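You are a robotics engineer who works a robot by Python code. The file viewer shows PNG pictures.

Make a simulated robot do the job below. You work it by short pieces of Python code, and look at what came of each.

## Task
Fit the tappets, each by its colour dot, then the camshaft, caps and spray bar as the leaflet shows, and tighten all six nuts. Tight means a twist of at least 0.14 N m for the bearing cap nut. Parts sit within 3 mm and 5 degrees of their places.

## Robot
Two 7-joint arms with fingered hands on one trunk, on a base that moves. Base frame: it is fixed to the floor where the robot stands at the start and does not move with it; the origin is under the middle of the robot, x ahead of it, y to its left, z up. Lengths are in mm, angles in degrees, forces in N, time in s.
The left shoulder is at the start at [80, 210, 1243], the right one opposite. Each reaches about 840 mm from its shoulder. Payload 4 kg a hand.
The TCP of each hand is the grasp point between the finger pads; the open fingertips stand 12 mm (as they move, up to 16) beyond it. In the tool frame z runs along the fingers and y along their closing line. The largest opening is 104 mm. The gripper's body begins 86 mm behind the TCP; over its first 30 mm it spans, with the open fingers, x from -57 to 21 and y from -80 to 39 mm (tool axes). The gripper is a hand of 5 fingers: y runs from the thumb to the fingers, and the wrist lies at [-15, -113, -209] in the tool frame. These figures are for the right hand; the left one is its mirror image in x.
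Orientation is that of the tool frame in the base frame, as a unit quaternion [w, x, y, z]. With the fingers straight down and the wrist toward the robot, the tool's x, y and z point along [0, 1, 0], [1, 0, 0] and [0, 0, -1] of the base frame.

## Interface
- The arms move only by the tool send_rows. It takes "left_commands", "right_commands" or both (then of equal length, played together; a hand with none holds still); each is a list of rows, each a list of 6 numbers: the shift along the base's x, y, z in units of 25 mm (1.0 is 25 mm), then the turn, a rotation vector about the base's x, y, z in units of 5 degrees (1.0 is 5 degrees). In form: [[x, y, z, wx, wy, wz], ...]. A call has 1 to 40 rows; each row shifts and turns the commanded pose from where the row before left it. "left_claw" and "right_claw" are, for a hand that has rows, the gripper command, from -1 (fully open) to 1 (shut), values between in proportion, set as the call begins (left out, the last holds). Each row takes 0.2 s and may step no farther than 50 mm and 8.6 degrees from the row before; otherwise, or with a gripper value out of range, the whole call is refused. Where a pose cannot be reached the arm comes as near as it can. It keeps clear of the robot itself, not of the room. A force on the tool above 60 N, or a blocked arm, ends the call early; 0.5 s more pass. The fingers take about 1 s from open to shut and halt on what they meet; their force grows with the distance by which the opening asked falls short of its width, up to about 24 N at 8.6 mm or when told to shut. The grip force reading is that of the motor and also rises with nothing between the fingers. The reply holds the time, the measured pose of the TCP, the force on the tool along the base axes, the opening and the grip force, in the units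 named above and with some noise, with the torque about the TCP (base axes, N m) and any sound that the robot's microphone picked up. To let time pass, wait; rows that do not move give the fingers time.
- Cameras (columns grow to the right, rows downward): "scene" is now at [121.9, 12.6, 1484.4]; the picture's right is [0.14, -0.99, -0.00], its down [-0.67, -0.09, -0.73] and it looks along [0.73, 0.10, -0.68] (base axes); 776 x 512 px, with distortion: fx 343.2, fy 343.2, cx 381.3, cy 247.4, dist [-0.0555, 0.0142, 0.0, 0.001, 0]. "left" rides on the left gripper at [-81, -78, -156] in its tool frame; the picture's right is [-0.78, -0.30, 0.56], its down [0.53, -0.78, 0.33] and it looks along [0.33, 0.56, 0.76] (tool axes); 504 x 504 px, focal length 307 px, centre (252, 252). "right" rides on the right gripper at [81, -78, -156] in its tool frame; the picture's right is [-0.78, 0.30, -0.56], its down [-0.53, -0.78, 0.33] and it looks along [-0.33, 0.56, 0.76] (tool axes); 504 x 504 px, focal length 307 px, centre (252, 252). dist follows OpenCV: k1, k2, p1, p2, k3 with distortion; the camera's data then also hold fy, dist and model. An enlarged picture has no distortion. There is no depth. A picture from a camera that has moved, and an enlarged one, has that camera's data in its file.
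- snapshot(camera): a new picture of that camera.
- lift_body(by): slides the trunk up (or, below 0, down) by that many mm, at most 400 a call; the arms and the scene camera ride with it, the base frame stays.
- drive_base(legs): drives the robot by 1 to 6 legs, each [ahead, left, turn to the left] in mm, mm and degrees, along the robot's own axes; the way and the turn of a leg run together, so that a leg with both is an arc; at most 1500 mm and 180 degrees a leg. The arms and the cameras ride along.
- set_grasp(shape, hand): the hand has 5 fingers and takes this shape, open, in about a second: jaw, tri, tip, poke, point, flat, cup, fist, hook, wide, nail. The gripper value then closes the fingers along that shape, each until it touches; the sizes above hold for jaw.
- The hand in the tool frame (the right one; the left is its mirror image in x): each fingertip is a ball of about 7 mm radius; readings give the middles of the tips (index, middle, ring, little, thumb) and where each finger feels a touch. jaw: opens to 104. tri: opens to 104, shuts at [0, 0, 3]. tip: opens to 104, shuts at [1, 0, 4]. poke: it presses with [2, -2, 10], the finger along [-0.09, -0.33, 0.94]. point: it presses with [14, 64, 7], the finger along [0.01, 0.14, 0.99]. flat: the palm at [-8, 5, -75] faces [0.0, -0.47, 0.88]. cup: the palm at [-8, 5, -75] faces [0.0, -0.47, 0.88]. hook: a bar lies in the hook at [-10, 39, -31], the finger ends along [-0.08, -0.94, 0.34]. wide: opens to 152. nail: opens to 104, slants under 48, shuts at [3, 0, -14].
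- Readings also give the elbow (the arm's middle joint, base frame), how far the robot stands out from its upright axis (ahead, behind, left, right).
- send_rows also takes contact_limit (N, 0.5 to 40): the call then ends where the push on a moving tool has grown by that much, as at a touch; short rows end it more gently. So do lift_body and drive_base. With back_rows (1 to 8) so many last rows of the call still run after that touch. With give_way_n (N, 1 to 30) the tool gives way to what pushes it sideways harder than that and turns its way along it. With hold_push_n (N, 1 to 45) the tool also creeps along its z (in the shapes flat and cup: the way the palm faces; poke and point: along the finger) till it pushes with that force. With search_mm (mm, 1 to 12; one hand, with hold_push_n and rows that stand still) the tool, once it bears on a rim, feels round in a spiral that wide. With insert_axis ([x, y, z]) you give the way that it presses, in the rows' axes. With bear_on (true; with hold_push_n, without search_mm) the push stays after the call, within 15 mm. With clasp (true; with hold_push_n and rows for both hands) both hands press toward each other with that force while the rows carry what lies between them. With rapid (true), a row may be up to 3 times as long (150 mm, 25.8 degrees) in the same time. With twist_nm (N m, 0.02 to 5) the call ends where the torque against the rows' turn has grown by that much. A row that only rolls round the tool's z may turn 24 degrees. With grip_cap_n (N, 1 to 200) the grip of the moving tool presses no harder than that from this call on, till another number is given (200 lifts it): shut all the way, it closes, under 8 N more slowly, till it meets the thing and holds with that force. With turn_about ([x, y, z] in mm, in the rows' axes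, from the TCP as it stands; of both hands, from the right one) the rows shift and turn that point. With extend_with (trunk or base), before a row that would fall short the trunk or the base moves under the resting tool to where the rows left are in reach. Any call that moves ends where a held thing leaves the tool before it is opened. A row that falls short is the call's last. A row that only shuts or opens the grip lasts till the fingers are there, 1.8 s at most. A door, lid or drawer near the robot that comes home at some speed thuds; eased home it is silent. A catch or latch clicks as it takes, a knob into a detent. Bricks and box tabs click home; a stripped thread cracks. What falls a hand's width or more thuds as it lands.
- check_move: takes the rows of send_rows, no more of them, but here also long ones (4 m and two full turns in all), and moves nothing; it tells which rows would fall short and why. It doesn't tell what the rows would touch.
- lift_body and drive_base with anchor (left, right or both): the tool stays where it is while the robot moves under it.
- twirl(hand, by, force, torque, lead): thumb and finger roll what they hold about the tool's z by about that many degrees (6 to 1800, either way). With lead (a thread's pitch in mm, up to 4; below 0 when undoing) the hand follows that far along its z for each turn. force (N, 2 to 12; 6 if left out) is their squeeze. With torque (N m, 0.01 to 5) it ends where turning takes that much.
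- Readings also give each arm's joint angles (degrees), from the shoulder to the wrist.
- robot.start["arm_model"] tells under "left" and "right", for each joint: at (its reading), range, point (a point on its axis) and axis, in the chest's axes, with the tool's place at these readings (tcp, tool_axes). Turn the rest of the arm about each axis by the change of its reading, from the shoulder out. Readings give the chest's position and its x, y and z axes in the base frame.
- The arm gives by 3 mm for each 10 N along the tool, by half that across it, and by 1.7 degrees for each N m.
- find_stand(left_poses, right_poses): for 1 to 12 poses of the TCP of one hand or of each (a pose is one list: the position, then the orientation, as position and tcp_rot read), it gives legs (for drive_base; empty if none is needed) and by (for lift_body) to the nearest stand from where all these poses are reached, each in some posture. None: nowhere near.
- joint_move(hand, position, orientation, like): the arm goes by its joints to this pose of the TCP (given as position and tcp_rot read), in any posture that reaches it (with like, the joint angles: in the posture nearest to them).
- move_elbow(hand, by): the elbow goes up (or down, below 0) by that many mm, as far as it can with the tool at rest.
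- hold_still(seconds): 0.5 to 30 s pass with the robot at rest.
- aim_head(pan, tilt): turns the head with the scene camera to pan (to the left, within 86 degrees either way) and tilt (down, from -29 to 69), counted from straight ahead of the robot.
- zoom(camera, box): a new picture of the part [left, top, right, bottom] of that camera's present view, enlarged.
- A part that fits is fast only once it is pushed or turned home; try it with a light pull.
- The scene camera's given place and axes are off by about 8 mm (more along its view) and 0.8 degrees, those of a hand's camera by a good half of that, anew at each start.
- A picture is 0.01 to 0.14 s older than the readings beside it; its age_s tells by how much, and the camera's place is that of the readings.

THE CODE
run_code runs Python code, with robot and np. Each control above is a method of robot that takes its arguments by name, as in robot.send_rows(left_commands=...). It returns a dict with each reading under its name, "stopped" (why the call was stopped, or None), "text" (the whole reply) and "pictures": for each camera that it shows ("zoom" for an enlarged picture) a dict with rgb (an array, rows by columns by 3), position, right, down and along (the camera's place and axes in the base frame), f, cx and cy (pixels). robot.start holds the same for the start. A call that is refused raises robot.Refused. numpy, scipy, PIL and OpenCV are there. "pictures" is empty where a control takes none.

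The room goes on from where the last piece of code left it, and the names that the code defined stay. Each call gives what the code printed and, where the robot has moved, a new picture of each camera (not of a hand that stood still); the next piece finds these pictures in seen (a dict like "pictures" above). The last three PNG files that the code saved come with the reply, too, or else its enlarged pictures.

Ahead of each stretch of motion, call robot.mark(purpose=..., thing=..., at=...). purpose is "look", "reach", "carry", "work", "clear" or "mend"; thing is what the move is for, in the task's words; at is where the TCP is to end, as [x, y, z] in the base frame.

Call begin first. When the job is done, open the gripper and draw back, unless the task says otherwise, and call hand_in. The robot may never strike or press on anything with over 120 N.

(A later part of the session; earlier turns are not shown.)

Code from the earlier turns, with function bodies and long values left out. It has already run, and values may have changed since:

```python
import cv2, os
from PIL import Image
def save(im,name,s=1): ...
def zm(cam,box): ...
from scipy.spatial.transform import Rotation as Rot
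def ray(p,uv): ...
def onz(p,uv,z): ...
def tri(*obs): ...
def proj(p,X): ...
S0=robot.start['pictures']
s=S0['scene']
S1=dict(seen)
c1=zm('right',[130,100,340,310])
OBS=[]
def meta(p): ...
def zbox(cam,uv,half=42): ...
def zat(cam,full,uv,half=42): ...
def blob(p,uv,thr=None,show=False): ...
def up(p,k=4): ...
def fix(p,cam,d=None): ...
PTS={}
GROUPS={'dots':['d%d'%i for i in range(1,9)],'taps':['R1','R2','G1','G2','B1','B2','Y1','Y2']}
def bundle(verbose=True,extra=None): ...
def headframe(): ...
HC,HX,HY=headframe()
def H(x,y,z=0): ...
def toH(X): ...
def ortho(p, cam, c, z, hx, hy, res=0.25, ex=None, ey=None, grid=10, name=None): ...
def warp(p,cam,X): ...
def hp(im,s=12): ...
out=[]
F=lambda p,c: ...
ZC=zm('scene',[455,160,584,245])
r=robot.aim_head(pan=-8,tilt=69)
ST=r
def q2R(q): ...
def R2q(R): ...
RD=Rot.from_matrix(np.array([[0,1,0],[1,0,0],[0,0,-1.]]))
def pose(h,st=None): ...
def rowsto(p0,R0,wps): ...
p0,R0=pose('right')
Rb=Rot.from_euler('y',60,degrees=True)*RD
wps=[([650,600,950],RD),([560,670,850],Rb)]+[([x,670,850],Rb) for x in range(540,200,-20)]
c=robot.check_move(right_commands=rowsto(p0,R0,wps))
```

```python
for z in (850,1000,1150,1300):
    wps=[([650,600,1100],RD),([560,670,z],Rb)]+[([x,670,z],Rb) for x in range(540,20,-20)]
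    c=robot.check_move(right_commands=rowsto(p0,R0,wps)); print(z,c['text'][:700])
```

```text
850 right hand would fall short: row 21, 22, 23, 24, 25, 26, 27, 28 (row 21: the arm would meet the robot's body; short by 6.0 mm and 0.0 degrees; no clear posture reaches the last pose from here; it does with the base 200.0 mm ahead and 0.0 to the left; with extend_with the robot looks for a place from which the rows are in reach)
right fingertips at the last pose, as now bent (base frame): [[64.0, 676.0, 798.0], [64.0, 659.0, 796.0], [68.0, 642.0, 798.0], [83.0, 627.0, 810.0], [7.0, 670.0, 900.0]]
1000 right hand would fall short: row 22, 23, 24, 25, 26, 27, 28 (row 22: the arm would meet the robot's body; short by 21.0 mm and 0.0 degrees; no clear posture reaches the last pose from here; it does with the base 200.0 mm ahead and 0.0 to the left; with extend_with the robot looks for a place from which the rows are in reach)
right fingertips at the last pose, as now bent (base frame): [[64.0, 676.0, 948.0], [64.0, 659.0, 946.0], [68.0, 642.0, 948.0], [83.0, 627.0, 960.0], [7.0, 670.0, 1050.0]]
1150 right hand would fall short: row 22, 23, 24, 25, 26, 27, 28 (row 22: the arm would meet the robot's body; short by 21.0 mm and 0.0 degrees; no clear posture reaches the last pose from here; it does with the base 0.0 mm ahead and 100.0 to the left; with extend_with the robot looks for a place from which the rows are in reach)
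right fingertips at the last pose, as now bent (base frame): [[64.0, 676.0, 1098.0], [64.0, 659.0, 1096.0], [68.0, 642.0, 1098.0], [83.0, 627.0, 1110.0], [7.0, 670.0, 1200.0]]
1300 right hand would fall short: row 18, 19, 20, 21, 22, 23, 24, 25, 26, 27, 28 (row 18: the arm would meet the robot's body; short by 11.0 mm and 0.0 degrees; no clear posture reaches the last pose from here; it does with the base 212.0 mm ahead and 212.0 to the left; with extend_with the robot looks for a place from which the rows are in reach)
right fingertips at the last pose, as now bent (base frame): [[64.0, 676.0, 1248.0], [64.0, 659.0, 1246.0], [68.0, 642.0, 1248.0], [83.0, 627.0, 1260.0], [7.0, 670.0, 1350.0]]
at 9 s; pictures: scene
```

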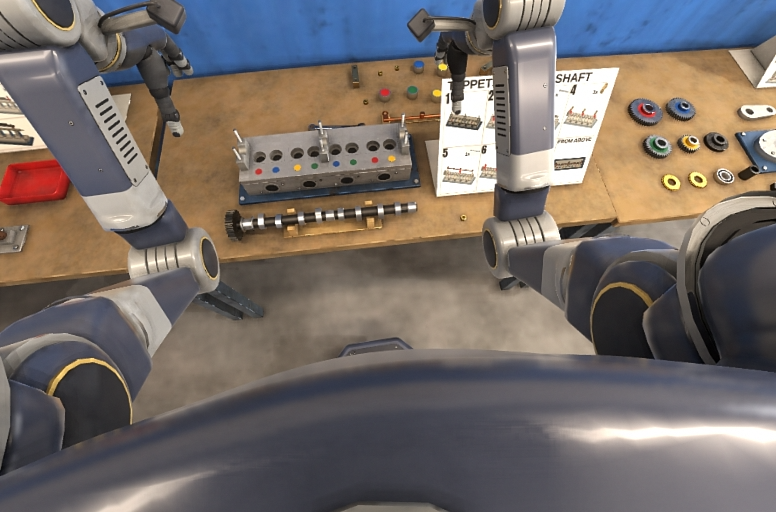

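```python
AM=robot.start['arm_model']
def rotm(a,t):
    K=np.array([[0,-a[2],a[1]],[a[2],0,-a[0]],[-a[1],a[0],0]]); return np.eye(3)+np.sin(t)*K+(1-np.cos(t))*K@K
_AM={h:dict(at=np.array(AM[h]['at']),ax=[np.array(a)/np.linalg.norm(a) for a in AM[h]['axis']],pt=np.array(AM[h]['point']),tcp=np.array(AM[h]['tcp']),R=Rot.from_matrix(np.array(AM[h]['tool_axes']).T).as_matrix(),rng=np.array(AM[h]['range'])) for h in ('left','right')}
def fk(h,q,ch):
    m=_AM[h]; R=ch[1].copy(); t=ch[0].copy(); P=[];A=[]
    for i in range(7):
        P.append(R@m['pt'][i]+t); A.append(R@m['ax'][i])
        Ri=rotm(m['ax'][i],np.radians(q[i]-m['at'][i])); t=R@(m['pt'][i]-Ri@m['pt'][i])+t; R=R@Ri
    return R@m['tcp']+t,R@m['R'],np.array(P),np.array(A)
def chest(st=None):
    st=st or ST; return np.array(st['chest position'],float),np.array(st['chest axes'],float).T
YAW0=np.degrees(np.arctan2(HX[1],HX[0]))
def chestH(X,Y,z,yaw=0):
    c=H(X,Y); c[2]=z; return c,rotm([0,0,1],np.radians(YAW0+yaw))
for h in ('left','right'):
    p,R,P,A=fk(h,ST[h+'_joint angles'],chest()); print(p,ST[h+'_position'],P[3],ST[h+'_elbow'],P[5])
    print(np.linalg.norm(P[3]-P[1]),np.linalg.norm(P[5]-P[3]))
QN={'left':np.array([10,30,-5,90,5,-70,0.]),'right':np.array([8,30,-8,90,5,-70,0.])}
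def ik(h,p,R,ch,q0,bias=0.0,qn=None,it=60):
    q=np.array(q0,float); rng=_AM[h]['rng']; Rm=R.as_matrix()
    for k in range(it):
        pc,Rc,P,A=fk(h,q,ch)
        e=np.concatenate([(p-pc)/200,Rot.from_matrix(Rm@Rc.T).as_rotvec()])
        if np.abs(e).max()<5e-4 and (bias==0 or k>25): break
        J=np.concatenate([np.cross(A,pc-P).T/200,A.T])
        Ji=J.T@np.linalg.inv(J@J.T+1e-3*np.eye(6))
        dq=Ji@e
        if bias and k<25: dq+=bias*(np.eye(7)-Ji@J)@np.radians((QN[h] if qn is None else qn)-q)
        dq*=min(1,0.3/max(np.abs(dq).max(),1e-9))
        q=np.clip(q+np.degrees(dq),rng[:,0]+1,rng[:,1]-1)
    pc,Rc,P,A=fk(h,q,ch)
    return q,np.linalg.norm(p-pc)+200*np.linalg.norm(Rot.from_matrix(Rm@Rc.T).as_rotvec())
def W(X,Y,z): c=H(X,Y); c[2]=z; return c
def ori(yaw=0,pitch=0,roll=0):
    # yaw: heading of tool y from the head's X; pitch>0: fingers lean forward; roll about the closing line
    return Rot.from_euler('z',YAW0+yaw,degrees=True)*Rot.from_euler('x',roll,degrees=True)*Rot.from_euler('y',-pitch,degrees=True)*RD
def spheres(h,q,ch):
    p,R,P,A=fk(h,q,ch); sx=1 if h=='right' else -1; S=[]
    for t in np.linspace(0,1,7): S.append((P[1]+t*(P[3]-P[1]),55,'upper'))
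    for t in np.linspace(0,1,9): S.append((P[3]+t*(P[5]-P[3]),48,'fore'))
    S.append((P[3],62,'elbow')); S.append((P[5],56,'wrist')); S.append((P[6],48,'w7'))
    for c,r_,n in [((-15,-40,-115),48,'palm'),((-15,0,-90),45,'palm'),((81,-78,-160),28,'cam'),((50,-78,-165),18,'cam'),((-35,25,-55),28,'fing'),((0,30,-50),22,'fing'),((0,-45,-55),22,'thumb')]:
        S.append((p+R@np.array([sx*c[0],c[1],c[2]]),r_,n))
    return S
LB=np.array([-80,826.]); LT=np.array([70,1090.])
def dleaf(X):
    x=toH(X); x[2]=X[2]; a=np.array([x[0],x[2]]); d=LT-LB; t=np.clip((a-LB)@d/(d@d),0,1)
    dy=max(x[1]+287,-710-x[1],0); return np.hypot(np.linalg.norm(a-LB-t*d),dy)
def dbox(X,lo,hi):
    x=toH(X); x[2]=X[2]; return np.linalg.norm(np.maximum(np.maximum(np.array(lo)-x,x-np.array(hi)),0))
def clear(h,q,ch):
    best=(999,'')
    for c,r_,n in spheres(h,q,ch):
        for d,o in ((dleaf(c),'leaflet'),(470-toH(c)[0],'wall'),(c[2]-824 if toH(c)[0]>-250 else 999,'table'),(dbox(c,(-25,-222,800),(115,222,910)),'head')):
            if d-r_<best[0] and not (n in('fing','thumb') and o in('table','head')): best=(round(d-r_),n+'-'+o)
    return best
print(toH(chest()[0]),YAW0)
```

```text
[ 714.83  887.56 1271.25] [717.0, 886.5, 1269.6] [ 479.82  911.59 1205.93] [478.9, 912.8, 1203.0] [ 601.88  904.57 1480.56]
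300.6492993778849 300.6122731651915
[ 746.71  464.48 1203.15] [749.6, 464.7, 1202.3] [ 441.02  429.69 1182.07] [441.4, 430.3, 1181.9] [ 633.04  451.1  1412.39]
300.6798924689513 300.6251362437544
[-619.87  -75.27  527.05] -2.9603766002161556
at 9 s; pictures: none, as the robot has not moved
```

```python
from scipy.spatial.transform import Slerp
def upd(r):
    global ST
    ST=r; return r
def brief(r=None,hs=('left','right')):
    r=r or ST
    out=['t=%.1f stop=%s'%(r['t'],r['stopped'])]
    for h in hs:
        p,R=pose(h,r); x=toH(p); e=(Rot.from_euler('z',-YAW0,degrees=True)*R*RD.inv()).as_euler('ZXY',degrees=True)
        el=np.array(r[h+'_elbow']); eh=toH(el)
        out.append('%s H(%.1f,%.1f,%.1f) ypr(%.1f,%.1f,%.1f) F%s T%s w=%.1f g=%.1f elb(%.0f,%.0f,%.0f) q%s clr%s'%(h,x[0],x[1],p[2],e[0],-e[2],e[1],r[h+'_force'],r[h+'_wrist_torque'],r[h+'_grip_width'],r[h+'_gripper_force'],eh[0],eh[1],el[2],np.round(r[h+'_joint angles']).astype(int).tolist(),clear(h,r[h+'_joint angles'],chest(r))))
    c=np.array(r['chest position']); out.append('chest H(%.0f,%.0f,%.0f)'%(*toH(c)[:2],c[2]))
    ex={k:v for k,v in r.items() if k not in robot.start and k!='pictures'}
    if ex: out.append(str(ex))
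    print('\n'.join(out))
def path(p0,R0,wps,v=40,w=7.5,blend=40,n=None):
    # smooth path through waypoints [(p,R)], corners rounded, eased at both ends
    P=[np.array(p0,float)]+[np.array(a,float) for a,_ in wps]; Rs=[R0]+[b for _,b in wps]
    L=np.array([max(np.linalg.norm(P[i+1]-P[i])/v,np.degrees((Rs[i+1]*Rs[i].inv()).magnitude())/w,1e-3) for i in range(len(wps))])
    T=np.concatenate([[0],np.cumsum(L)]); sl=Slerp(T,Rot.concatenate(Rs)); P=np.array(P)
    if n is None: n=max(1,int(np.ceil(T[-1]+ (1.5 if T[-1]>1 else 0))))
    prof=np.ones(n)
    if n>=3: prof[0]=0.5; prof[-1]=0.35
    if n>=5: prof[-2]=0.75
    ts=np.cumsum(prof)/prof.sum()*T[-1]; out=[]
    for t in ts:
        b=min(blend/v,t,T[-1]-t); tt=np.clip(t+np.linspace(-b,b,9),0,T[-1])
        out.append((np.array([np.interp(tt,T,P[:,k]).mean() for k in range(3)]),sl(tt).mean()))
    return out
def simulate(h,pts,q0=None,ch=None,bias=0.0):
    q=np.array(ST[h+'_joint angles'] if q0 is None else q0,float); ch=ch or chest(); worst=(999,''); me=0
    for i,(p,R) in enumerate(pts):
        q,e=ik(h,p,R,ch,q,bias); c=clear(h,q,ch); me=max(me,e)
        if c[0]<worst[0]: worst=(*c,i)
    return q.round(),round(me,1),worst
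def go(h,wps,claw=None,v=40,w=7.5,blend=40,n=None,check=True,tail=0,dry=False,**kw):
    p0,R0=pose(h); pts=path(p0,R0,wps,v,w,blend,n); rows=rowsto(p0,R0,pts)+[[0.]*6]*tail
    if check:
        c=robot.check_move(**{h+'_commands':rows}); sm=simulate(h,pts)
        if dry: print(len(rows),c['text'][:400],sm); return
        if 'every row is in reach' not in c['text'] or sm[2][0]<8: raise RuntimeError((c['text'],sm))
    if claw is not None: kw[h+'_claw']=claw
    return upd(robot.send_rows(**{h+'_commands':rows},**kw))
def claw(wd): return float(np.clip(1-2*wd/104,-1,1))
def still(h,n=2,claw=None,**kw):
    if claw is not None: kw[h+'_claw']=claw
    return upd(robot.send_rows(**{h+'_commands':[[0.]*6]*n},**kw))
ZG=zm('right',[171,420,255,504])
ortho(ZG,'right',PTS['G2'],PTS['G2'][2],25,25,0.06,HX,HY,grid=5,name='a.png');
ortho(c1,'right',PTS['R1'],PTS['R1'][2],45,30,0.1,HX,HY,grid=5,name='b.png');
print([ (n,toH(PTS[n])[:2]) for n in GROUPS['taps']])
```

```text
[('R1', array([ 292.14, -190.02])), ('R2', array([ 158.75, -705.7 ])), ('G1', array([ 293.5 , -277.25])), ('G2', array([-139.52, -468.07])), ('B1', array([ 403.25, -314.56])), ('B2', array([-145.78, -551.77])), ('Y1', array([ 271.88, -350.78])), ('Y2', array([ 382.05, -389.5 ]))]
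at 9 s; pictures: a.png, b.png
```

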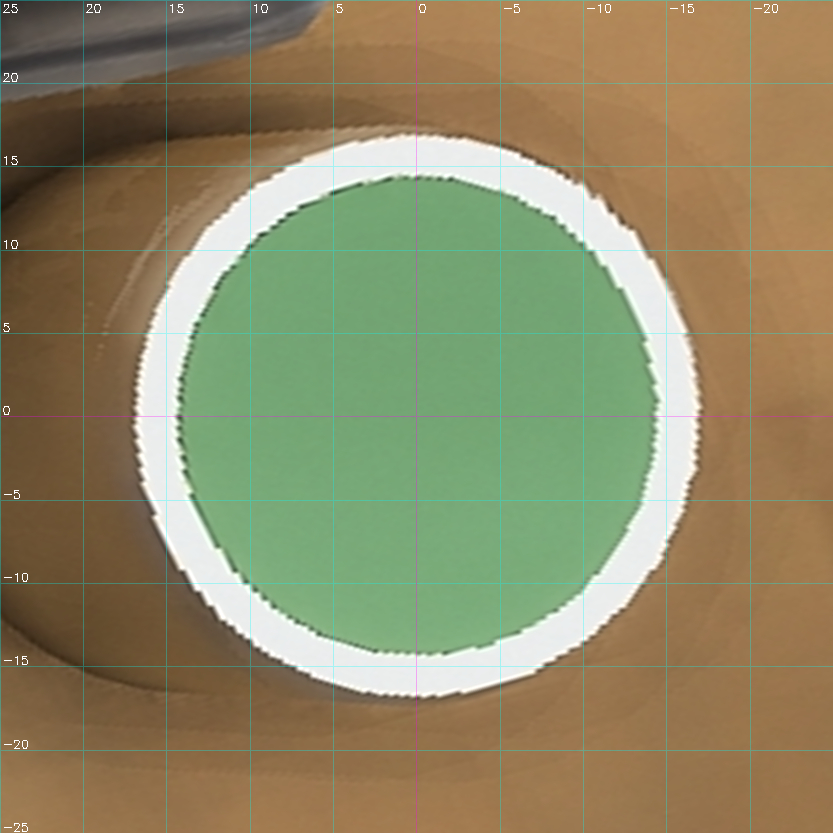

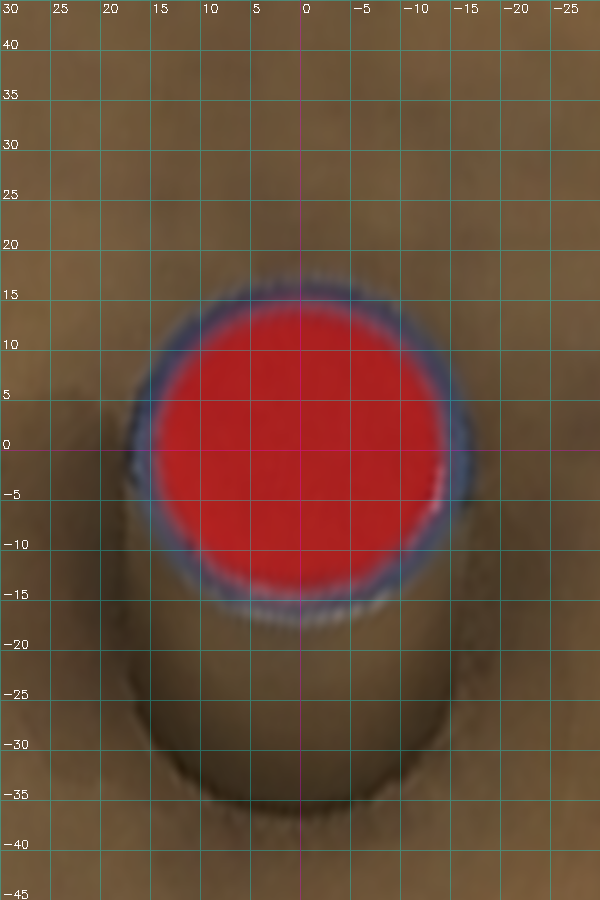

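```python
g2=PTS['G2'].copy()
robot.mark(purpose='reach',thing='green tappet',at=[float(v) for v in g2])
upd(robot.aim_head(pan=-14,tilt=48))
upd(robot.lift_body(by=-95))
upd(robot.set_grasp(shape='tri',hand='right'))
brief(); print(ST['right_fingertips'])
for yaw in (-30,-60):
    go('right',[(g2+[0,0,150],ori(yaw)),(g2+[0,0,0],ori(yaw))],dry=True)
```

```text
t=12.9 stop=None
left H(-120.9,168.0,1174.5) ypr(2.0,-0.2,-0.0) F[-0.2, -0.6, 0.5] T[-0.02, -0.03, -0.01] w=103.6 g=0.0 elb(-356,181,1110) q[10, 44, -5, 108, 8, -115, 0] clr(324, 'palm-head')
right H(-65.9,-252.8,1108.7) ypr(1.8,-0.0,0.0) F[-0.3, -0.1, -0.2] T[-0.02, 0.01, 0.0] w=101.9 g=0.0 elb(-372,-303,1082) q[8, 37, -10, 100, 5, -100, 4] clr(105, 'fing-leaflet')
chest H(-619,-76,1339)
[[9.6, 57.1, 2.9], [-8.4, 59.7, 3.4], [-25.4, -8.2, -50.4], [-36.4, -8.4, -56.4], [1.0, -58.7, 2.2]]
12 every row is in reach
right fingertips at the last pose, as now bent (base frame): [[717.0, 230.0, 843.0], [708.0, 214.0, 842.0], [643.0, 237.0, 896.0], [636.0, 227.0, 902.0], [613.0, 285.0, 844.0]] (array([ 27.,   8.,   1.,  82.,  -3., -53.,   5.]), np.float64(0.0), (43, 'fing-leaflet', 11))
14 every row is in reach
right fingertips at the last pose, as now bent (base frame): [[697.0, 206.0, 844.0], [682.0, 197.0, 843.0], [637.0, 249.0, 897.0], [626.0, 243.0, 903.0], [636.0, 306.0, 845.0]] (array([ 19.,  11.,  -1.,  79., -28., -64.,  51.]), np.float64(0.0), (53, 'fing-leaflet', 13))
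at 13 s; pictures: scene, right, left
```

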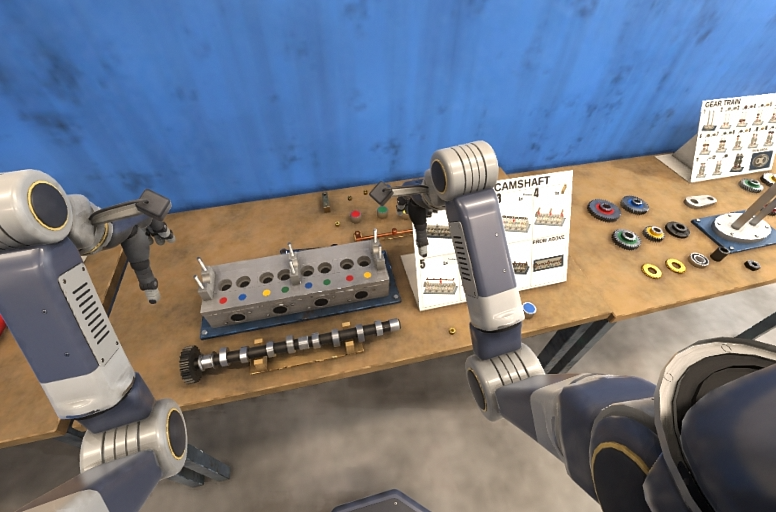

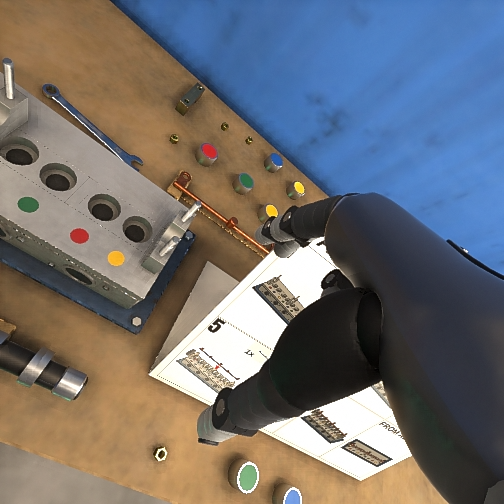

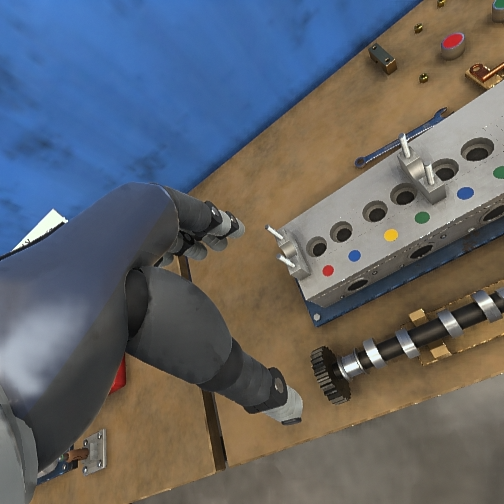

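```python
VID=[1]
def visible(q,X,cam,m=14):
    W_,H_=(776,512) if cam=='scene' else (504,504)
    if (X-q['position'])@q['along']<20: return None
    uv=proj(q,X); return uv if m<uv[0]<W_-m and m<uv[1]<H_-m else None
RADS={'d':9.0,'t':14.25}
def observe(cams=('scene','left','right'),names=None,verbose=True,add=True):
    VID[0]+=1; res={}
    for cam in cams:
        full=robot.snapshot(camera=cam)['pictures'][cam]; q=fix(full,cam); got=[]
        for n in (names or [k for k in PTS if k not in GONE]):
            X=PTS[n]; uv=visible(q,X,cam)
            if uv is None: continue
            rad=RADS['d' if n[0]=='d' else 't']
            half=max(42,1.8*rad/((X-q['position'])@q['along'])*q['f'])
            p=zm(cam,zbox(cam,uv,half)); u=proj(fix(p,cam),X)
            try: c,rr,e=blob(p,u)
            except Exception: continue
            rr*=p['position'][2]-X[2]
            if e<0.025 and abs(rr/rad-1)<0.09:
                if add: OBS.append((cam,VID[0],meta(p),n,c))
                d=onz(fix(p,cam),c,X[2])-X; res[(cam,n)]=d
                got.append('%s(%.1f,%.1f)'%(n,d@HX,d@HY))
        if verbose: print(cam,' '.join(got))
    return res
GONE=set()
observe();
go('right',[(g2+[-10,20,150],ori(-25)),(g2+[0,0,50],ori(-30))],claw=claw(58))
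brief(hs=['right']); print(ST['right_fingertips'])
observe(('right',));
```

```text
scene B2(-0.1,-0.8) G1(0.4,-0.2) R1(0.3,-0.0) d1(0.0,-0.0) d2(0.1,-0.1) d3(0.0,-0.0) d4(-0.1,-0.0) d5(0.1,0.1) d6(0.2,0.0) d7(0.3,-0.1) d8(0.1,-0.2)
left R1(0.1,1.0) d1(-0.1,0.5) d2(-0.0,0.6) d3(0.0,0.5) d4(0.1,0.5) d5(0.1,0.5)
right B1(-0.4,1.2) G1(-0.3,1.1) G2(-0.1,0.9) R1(-0.3,1.0) Y2(-0.6,1.3) d6(-0.1,0.8) d7(-0.1,0.8) d8(-0.1,0.8)
t=16.1 stop=None
right H(-142.7,-468.1,897.0) ypr(-29.8,-0.1,-0.4) F[-0.5, -0.9, -0.8] T[0.01, -0.01, 0.0] w=57.8 g=0.0 elb(-509,-292,1037) q[26, 9, 3, 91, -3, -62, 3] clr(71, 'fing-leaflet')
chest H(-620,-76,1339)
{"right joints allow a turn about the tool's z of": [170.0, -180.0]}
[[8.8, 36.0, 4.0], [-8.4, 37.3, 3.6], [-25.2, -7.0, -55.6], [-37.1, -7.5, -60.6], [-0.3, -37.9, 2.6]]
right G2(-1.5,2.3)
at 16 s; pictures: scene, right, 120_zoom.png, 121_zoom.png, 122_zoom.png
```

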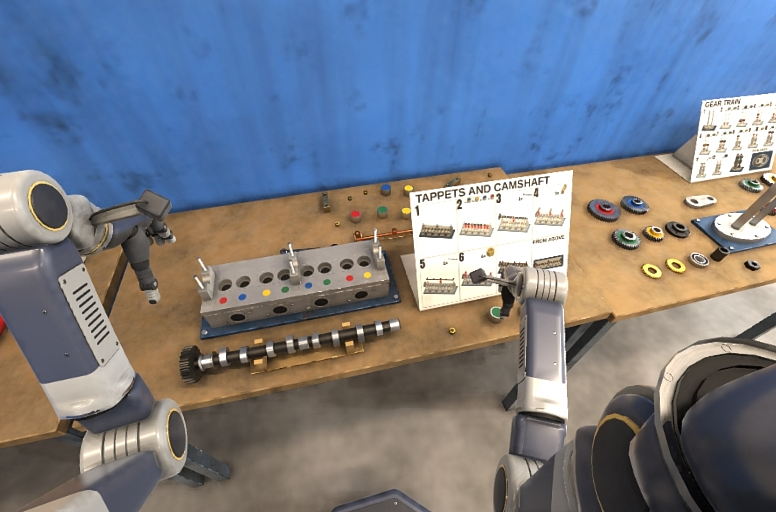

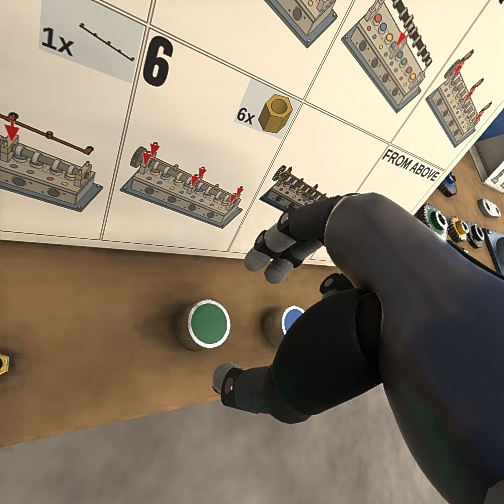

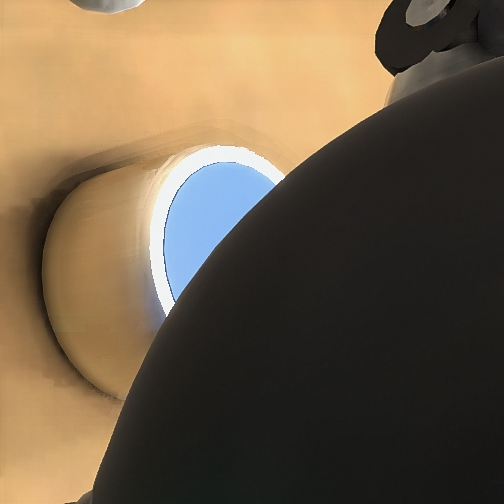

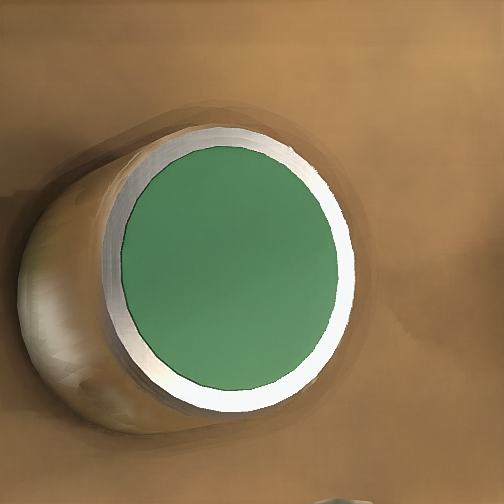

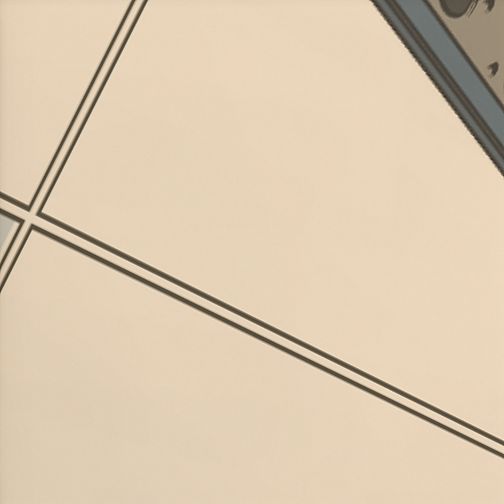

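```python
V=bundle()
def tips(h,st=None):
    st=st or ST; p,R=pose(h,st); return p+R.apply(np.array(st[h+'_fingertips']))
def drawsph(im,q,c,rad,col=(255,0,0),k=1):
    d=c-q['position']; L=np.linalg.norm(d); d/=L; a=np.cross(d,[0.3,0.2,1]); a/=np.linalg.norm(a); b=np.cross(d,a)
    t=np.linspace(0,2*np.pi,60); X=c+rad*(np.cos(t)[:,None]*a+np.sin(t)[:,None]*b)
    cv2.polylines(im,[(proj(q,X)*k*16).astype(np.int32)],True,col,1,cv2.LINE_AA,4)
def drawc(im,q,c,rad,col=(255,0,0),k=1,R=None):
    t=np.linspace(0,2*np.pi,72); X=rad*np.stack([np.cos(t),np.sin(t),0*t],1)
    if R is not None: X=R.apply(X)
    cv2.polylines(im,[((proj(q,c+X)*k-.5)*16).astype(np.int32)],True,col,1,cv2.LINE_AA,4)
def big(p,k=2): return np.ascontiguousarray(cv2.resize(p['rgb'],None,fx=k,fy=k,interpolation=cv2.INTER_CUBIC))
p=zm('right',[165,225,345,405]); q=fix(p,'right'); im=big(p)
for c in tips('right')[[0,1,4]]: drawsph(im,q,c,7,k=2)
Image.fromarray(im).save('a.png')
```

```text
scene [-0.97  0.97 -8.57  0.43  0.34  0.54] +- [1.75 2.25 2.21 0.12 0.09 0.07]
left [-1.2   3.96  1.19  0.03 -0.09  0.3 ] +- [1.83 1.63 2.26 0.14 0.16 0.09]
right [ 1.54 -3.96  5.24 -0.09 -0.27  0.01] +- [1.79 1.55 2.19 0.09 0.13 0.09]
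B1 [1215.61  381.55  847.71] +- [1.93 1.43 2.59]
B2 [654.97 172.48 847.68] +- [1.35 1.13 2.59]
G1 [1108.04  424.36  847.71] +- [1.66 1.3  2.59]
G2 [665.49 255.79 847.74] +- [1.35 1.14 2.58]
R1 [1111.25  511.57  847.72] +- [1.64 1.3  2.59]
R2 [952.44   3.01 847.71] +- [2.38 1.68 2.59]
Y1 [1082.55  352.03  847.71] +- [1.63 1.31 2.59]
Y2 [1190.33  307.85  847.71] +- [1.93 1.46 2.59]
d1 [837.92 888.15 907.84] +- [1.49 1.21 2.64]
d2 [835.72 844.13 907.83] +- [1.47 1.19 2.64]
d3 [832.85 788.14 907.83] +- [1.44 1.17 2.64]
d4 [830.59 744.15 907.83] +- [1.42 1.17 2.64]
d5 [827.73 688.14 907.83] +- [1.4  1.17 2.64]
d6 [825.34 644.14 907.83] +- [1.4  1.14 2.64]
d7 [822.42 588.22 907.84] +- [1.39 1.13 2.64]
d8 [820.13 544.29 907.83] +- [1.38 1.14 2.64]
rms 0.15543406239119212 []
{('left', 0): [-0.06, 0.07, 0.05, -0.01, -0.01, 0.01], ('left', 1): [0.02, 0.03, -0.01, -0.02, -0.01, -0.01], ('left', 2): [0.01, -0.05, -0.03, 0.03, 0.01, 0.01], ('right', 0): [0.0, 0.0, 0.0, -0.0, 0.0, -0.0], ('right', 1): [-0.04, -0.14, -0.04, -0.01, -0.05, 0.0], ('right', 2): [-0.07, 0.2, 0.04, -0.01, 0.02, -0.0], ('right', 3): [0.14, -0.12, 0.05, 0.01, 0.01, -0.0], ('scene', 0): [0.08, -0.06, 0.01, 0.02, 0.03, 0.01], ('scene', 1): [-0.03, 0.0, -0.02, 0.0, -0.0, -0.0], ('scene', 2): [-0.06, 0.06, -0.01, -0.02, -0.02, 0.01]}
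at 16 s; pictures: a.png
```

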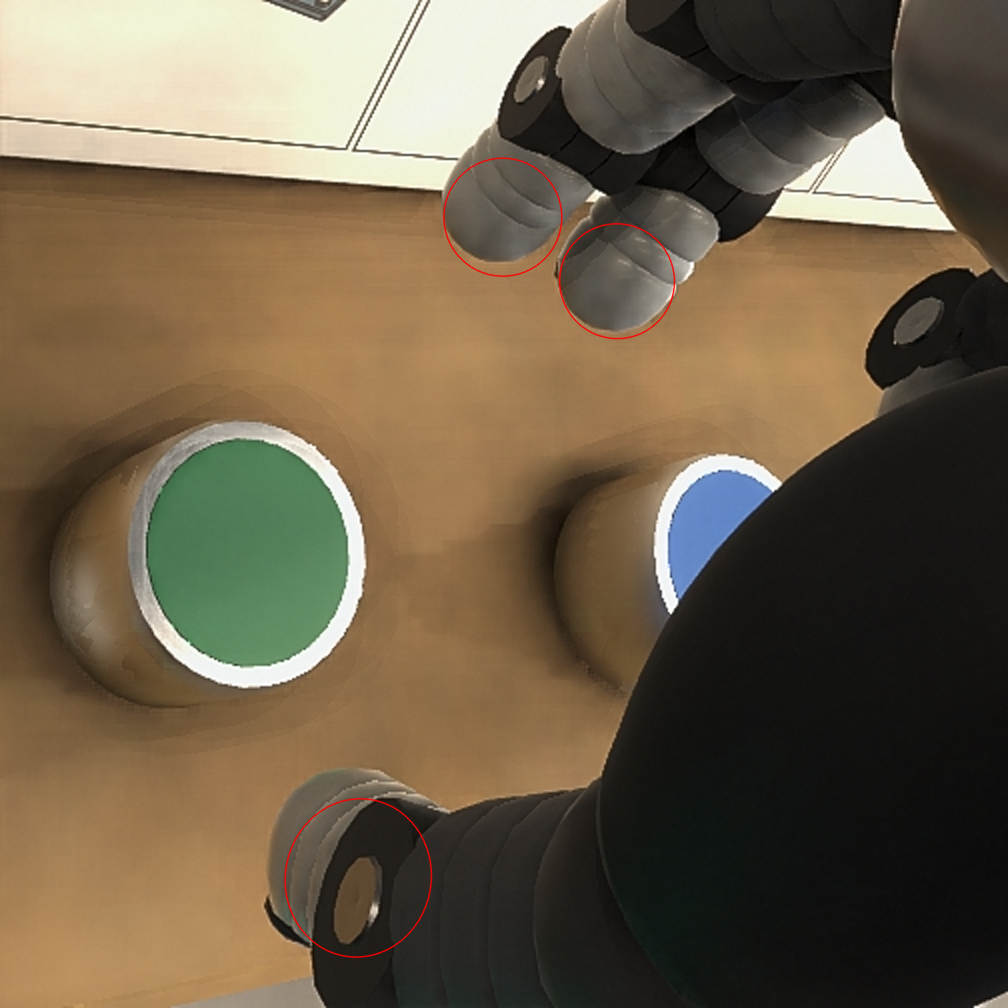

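```python
HC,HX,HY=headframe(); YAW0=np.degrees(np.arctan2(HX[1],HX[0]))
g2=PTS['G2'].copy()
go('right',[(g2+[0,0,-2.0],ori(-30))],v=20,tail=1)
brief(hs=['right']); print(toH(g2))
```

```text
t=17.5 stop=None
right H(-138.3,-467.9,844.9) ypr(-29.6,-0.3,0.2) F[0.1, -0.3, 0.3] T[-0.02, -0.03, 0.02] w=57.8 g=0.1 elb(-516,-294,1039) q[25, 8, 3, 81, -3, -52, 5] clr(40, 'fing-leaflet')
chest H(-621,-79,1339)
{"right joints allow a turn about the tool's z of": [140.0, -130.0]}
[-139.54 -468.23  -60.09]
at 18 s; pictures: scene, right
```

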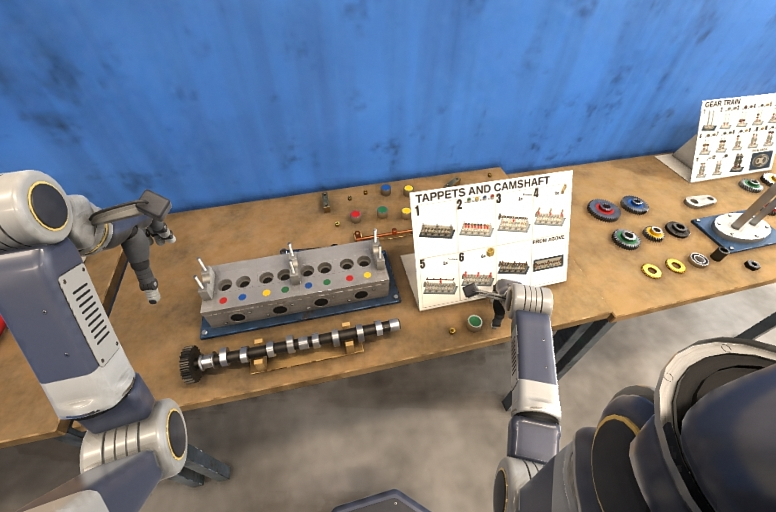

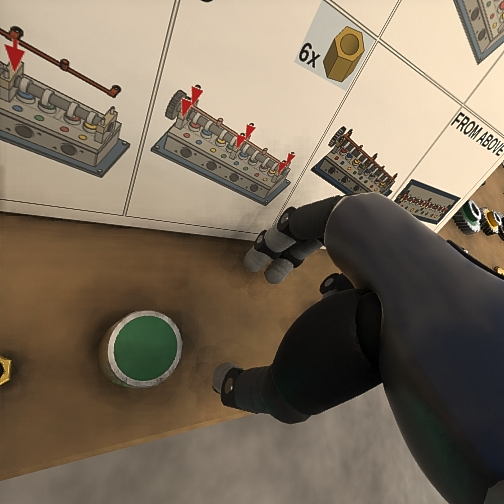

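```python
print(ST['text'][-600:])
def locate(cam,uv,z,half=55):
    full=robot.snapshot(camera=cam)['pictures'][cam]
    p,u=zat(cam,full,uv,half); c,rr,e=blob(p,u); X=onz(fix(p,cam),c,z)
    print(cam,toH(X)[:2],'r',round(rr*(p['position'][2]-z),2),'e',round(e,3)); return X,p,c
zt=PTS['G1'][2]
Xa,pa,ca=locate('right',(145,348),zt); Xb,pb,cb=locate('scene',(474,319),zt,42)
print(tri((fix(pa,'right'),ca),(fix(pb,'scene'),cb)))
GONE.add('G2'); observe(('scene',),add=False)
save(zm('scene',[430,270,559,355])['rgb'],'a.png',1.5)
```

```text
r_force: 0.1
right_shape: tri
right_fingertips: [[8.8, 36.0, 4.0], [-8.4, 37.3, 3.6], [-25.2, -7.0, -55.6], [-37.1, -7.5, -60.6], [-0.3, -37.9, 2.6]]
right_joint angles: [25.4, 8.0, 2.6, 81.1, -3.0, -52.5, 4.7]
right_elbow: [298.7, 449.6, 1039.0]
right joints allow a turn about the tool's z of: [140.0, -130.0]
trunk travel left (down, up): [-713.0, 127.0]
robot x, y, heading: [203.1, 672.5, -0.8]
stands out: [586.0, 270.0, 296.0, 471.0]
chest position: [205.0, 669.2, 1339.3]
chest axes: [[0.9998, -0.0174, -0.0011], [0.0174, 0.9998, 0.0001], [0.0011, -0.0001, 1.0]]
head pan, tilt: [-14.0, 48.0]
right [-149.59 -405.75] r 14.63 e 0.003
scene [-149.34 -405.68] r 13.76 e 0.01
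(array([658.69, 318.92, 848.22]), [0.1, 0.1])
scene B1(-0.1,-0.3) G1(0.4,-0.4) R1(0.4,-0.4) Y1(0.2,-0.4) Y2(0.4,-0.4) d1(0.4,-0.5) d2(0.4,-0.4) d3(0.3,-0.4) d4(0.1,-0.3) d5(0.2,-0.4) d6(0.3,-0.2) d7(0.3,-0.4) d8(0.2,-0.4)
at 18 s; pictures: a.png
```

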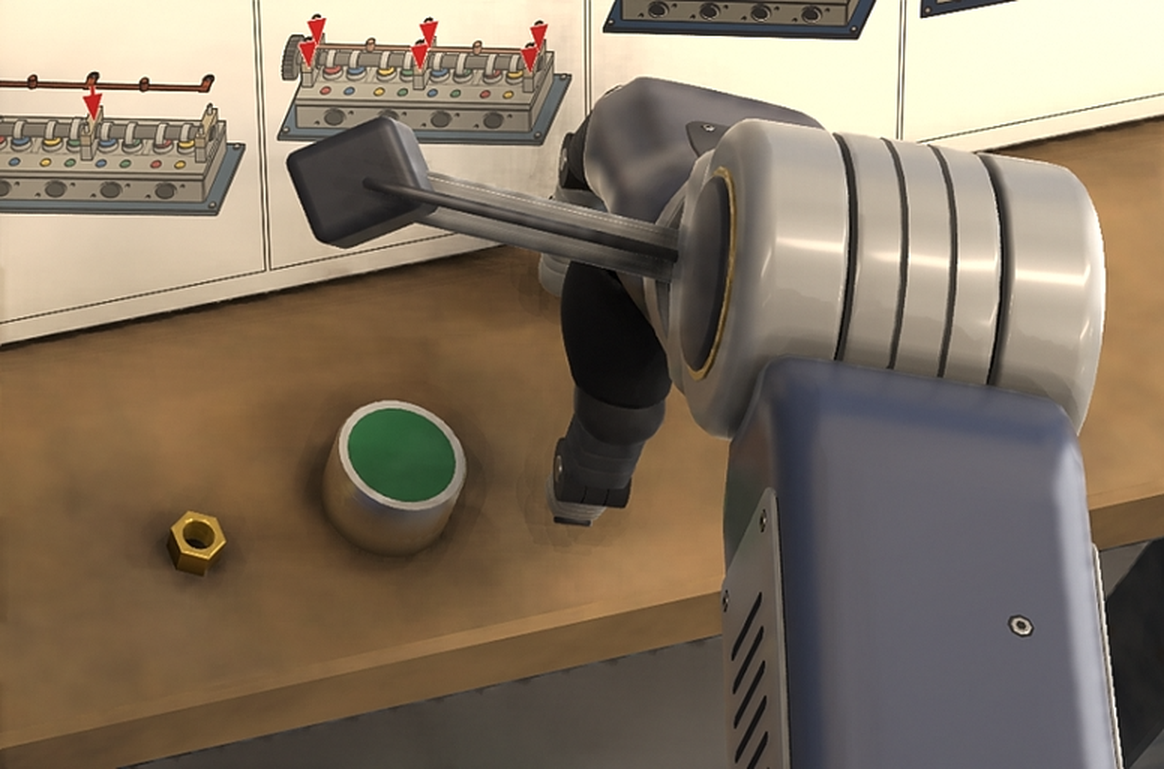

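```python
g2=(Xa+Xb)/2
robot.mark(purpose='mend',thing='green tappet',at=[float(v) for v in g2])
p0,R0=pose('right')
go('right',[(p0+[0,8,32],ori(-27)),(g2+[0,-4,32],ori(-20)),(g2+[0,0,-1.5],ori(-20))],v=20,blend=14,tail=1)
brief(hs=['right']); print(toH(g2))
def between(h,X,verbose=True):
    # where the tappet's top is in the tool frame, from the hand camera
    full=robot.snapshot(camera=h)['pictures'][h]; uv=proj(fix(full,h),X)
    Y,p,c=locate(h,uv,X[2],55); pp,R=pose(h); t=R.inv().apply(Y-pp); print('in tool',t); return Y,p,c
Y,pa,ca=between('right',g2)
```

```text
t=19.7 stop=None
right H(-149.8,-404.9,846.0) ypr(-20.4,0.2,-0.1) F[0.0, -0.8, 0.3] T[-0.05, 0.02, 0.0] w=57.8 g=0.1 elb(-549,-282,1038) q[22, 2, -1, 88, -1, -52, 2] clr(49, 'fing-leaflet')
chest H(-621,-79,1339)
{"right joints allow a turn about the tool's z of": [170.0, -180.0]}
[-149.47 -405.71  -60.12]
right [-150.03 -404.87] r 14.51 e 0.004
in tool [-0.07 -0.19 -1.71]
at 20 s; pictures: scene, right, 153_zoom.png
```

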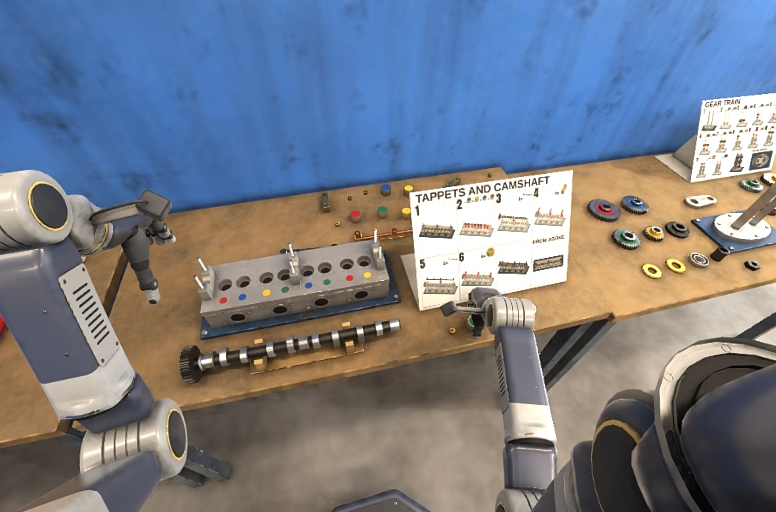

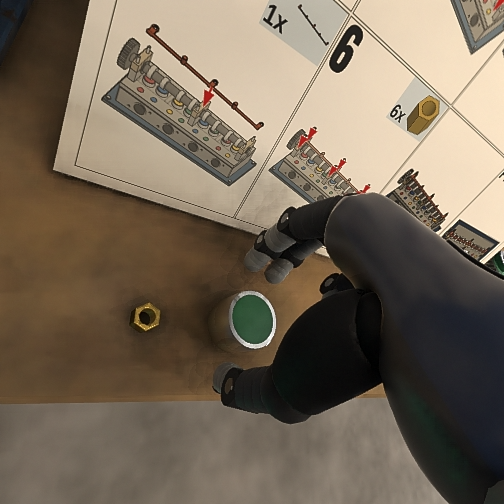

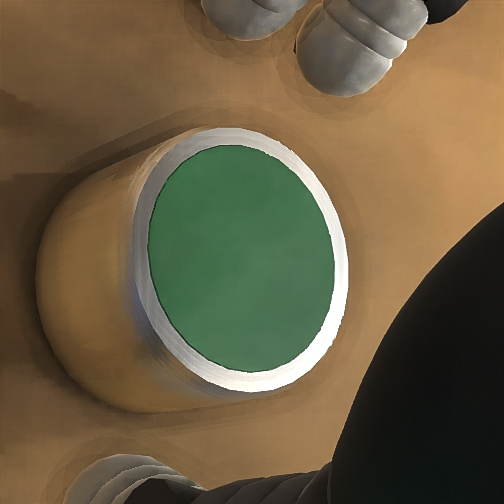

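```python
N4pic=zm('right',[105,275,189,359]); N4pose=pose('right')
still('right',n=1,claw=1,grip_cap_n=12)
brief(hs=['right']); print(ST['right_fingertips']); print(ST['text'][-300:])
p=zm('right',[185,245,325,385]); q=fix(p,'right'); im=big(p)
for c in tips('right')[[0,1,4]]: drawsph(im,q,c,7,k=2)
drawc(im,q,pose('right')[0]+[0,0,1.7],16.8,k=2,col=(0,255,255))
Image.fromarray(im).save('a.png')
```

```text
t=21.8 stop=None
right H(-149.8,-405.0,846.0) ypr(-20.4,0.2,-0.1) F[-0.1, -0.6, 0.2] T[-0.01, -0.03, -0.02] w=26.9 g=12.0 elb(-549,-282,1038) q[22, 2, -1, 88, -1, -52, 2] clr(49, 'fing-leaflet')
chest H(-621,-79,1339)
{'left_mean force': [0.03, -0.13, 0.04], 'right_mean force': [0.13, 0.12, 0.09], 'right_touch': [[5.8, 15.4, 3.8], [-7.0, 16.0, 3.8], None, None, [-0.1, -18.6, 2.6]], "right joints allow a turn about the tool's z of": [170.0, -180.0]}
[[9.0, 18.8, 3.6], [-8.9, 20.2, 4.1], [-25.2, -6.6, -61.2], [-36.2, -7.7, -67.1], [-0.2, -23.2, 2.7]]
.0, -180.0]
trunk travel left (down, up): [-713.0, 127.0]
robot x, y, heading: [203.1, 672.5, -0.8]
stands out: [586.0, 270.0, 296.0, 409.0]
chest position: [205.0, 669.3, 1339.3]
chest axes: [[0.9998, -0.0174, -0.0011], [0.0174, 0.9998, 0.0001], [0.0011, -0.0001, 1.0]]
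head pan, tilt: [-14.0, 48.0]
at 22 s; pictures: scene, right, a.png
```

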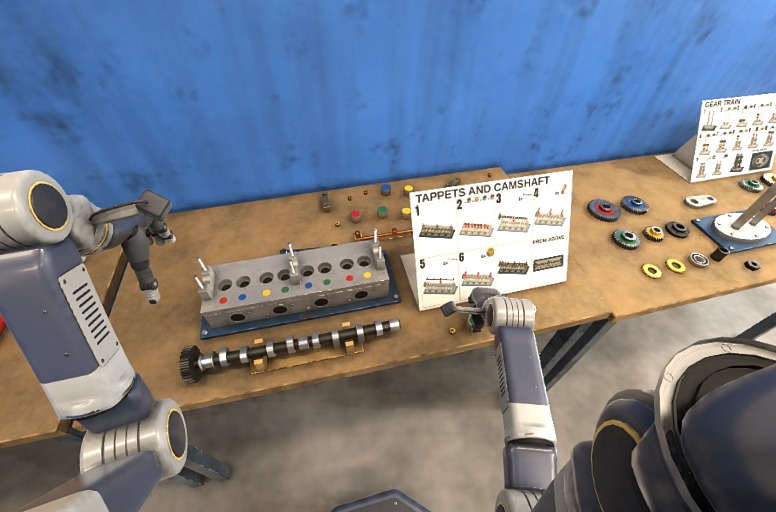

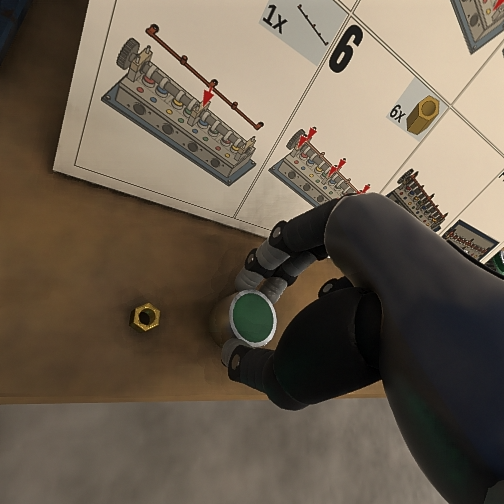

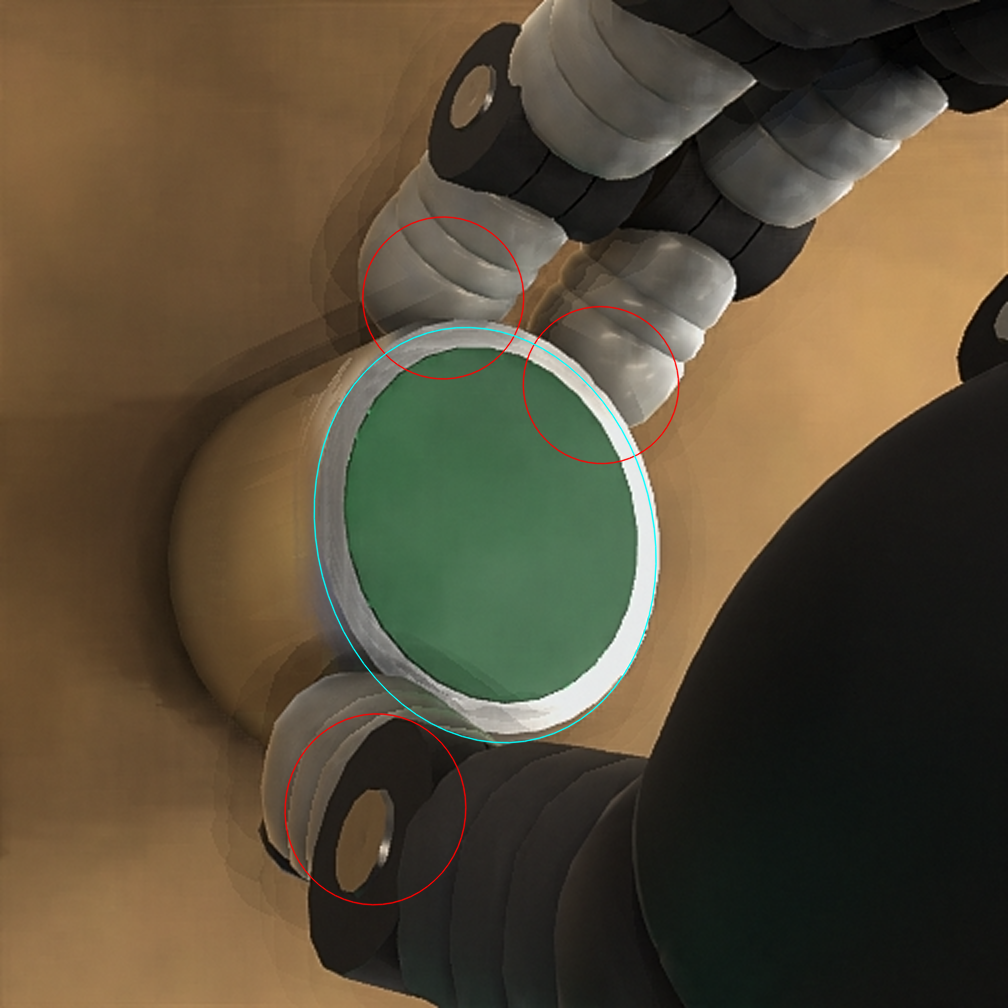

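```python
BY=[172,128,72,28,-28,-72,-128,-172]
def bore(i,dz=0): return H(46,BY[i-1],dz)
def L(x): return [float(v) for v in x]
robot.mark(purpose='carry',thing='green tappet',at=L(bore(6,10)))
p0,R0=pose('right')
go('right',[(p0+[0,0,70],ori(-20)),(W(-135,-250,1000),ori(-5)),(W(5,-90,1005),ori(8)),(bore(6,70),ori(8)),(bore(6,42),ori(8))],blend=35,tail=1)
brief(hs=['right']); print(ST['right_fingertips'])
observe(names=['d%d'%i for i in range(1,9)]);
```

```text
t=25.4 stop=None
right H(46.7,-71.5,952.2) ypr(7.9,-0.1,0.4) F[-1.1, 0.8, -1.5] T[0.0, -0.02, -0.02] w=27.6 g=11.5 elb(-329,-241,1123) q[-11, 48, -19, 47, 1, -58, 22] clr(88, 'palm-head')
chest H(-620,-78,1340)
{'right_touch': [[6.5, 13.9, 4.0], [-6.9, 16.2, 4.3], None, None, [0.4, -18.2, 3.1]], "right joints allow a turn about the tool's z of": [50.0, -60.0]}
[[8.6, 18.2, 3.8], [-8.9, 20.2, 4.1], [-24.9, -3.9, -66.1], [-37.2, -6.0, -71.4], [1.0, -23.4, 2.8]]
scene d1(0.4,-0.2) d2(0.4,-0.3) d3(0.3,-0.3) d4(0.3,-0.3) d5(0.3,-0.3) d6(0.2,-0.3) d7(0.4,-0.3)
left d1(-0.2,0.2) d2(-0.2,0.2) d3(-0.2,0.2) d4(-0.1,0.2) d5(-0.1,0.3)
right d4(-1.6,-0.9) d5(-1.7,-0.8) d6(-1.6,-0.7) d7(-1.7,-0.6) d8(-1.7,-0.7)
at 25 s; pictures: scene, right, 179_zoom.png, 180_zoom.png, 181_zoom.png
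```

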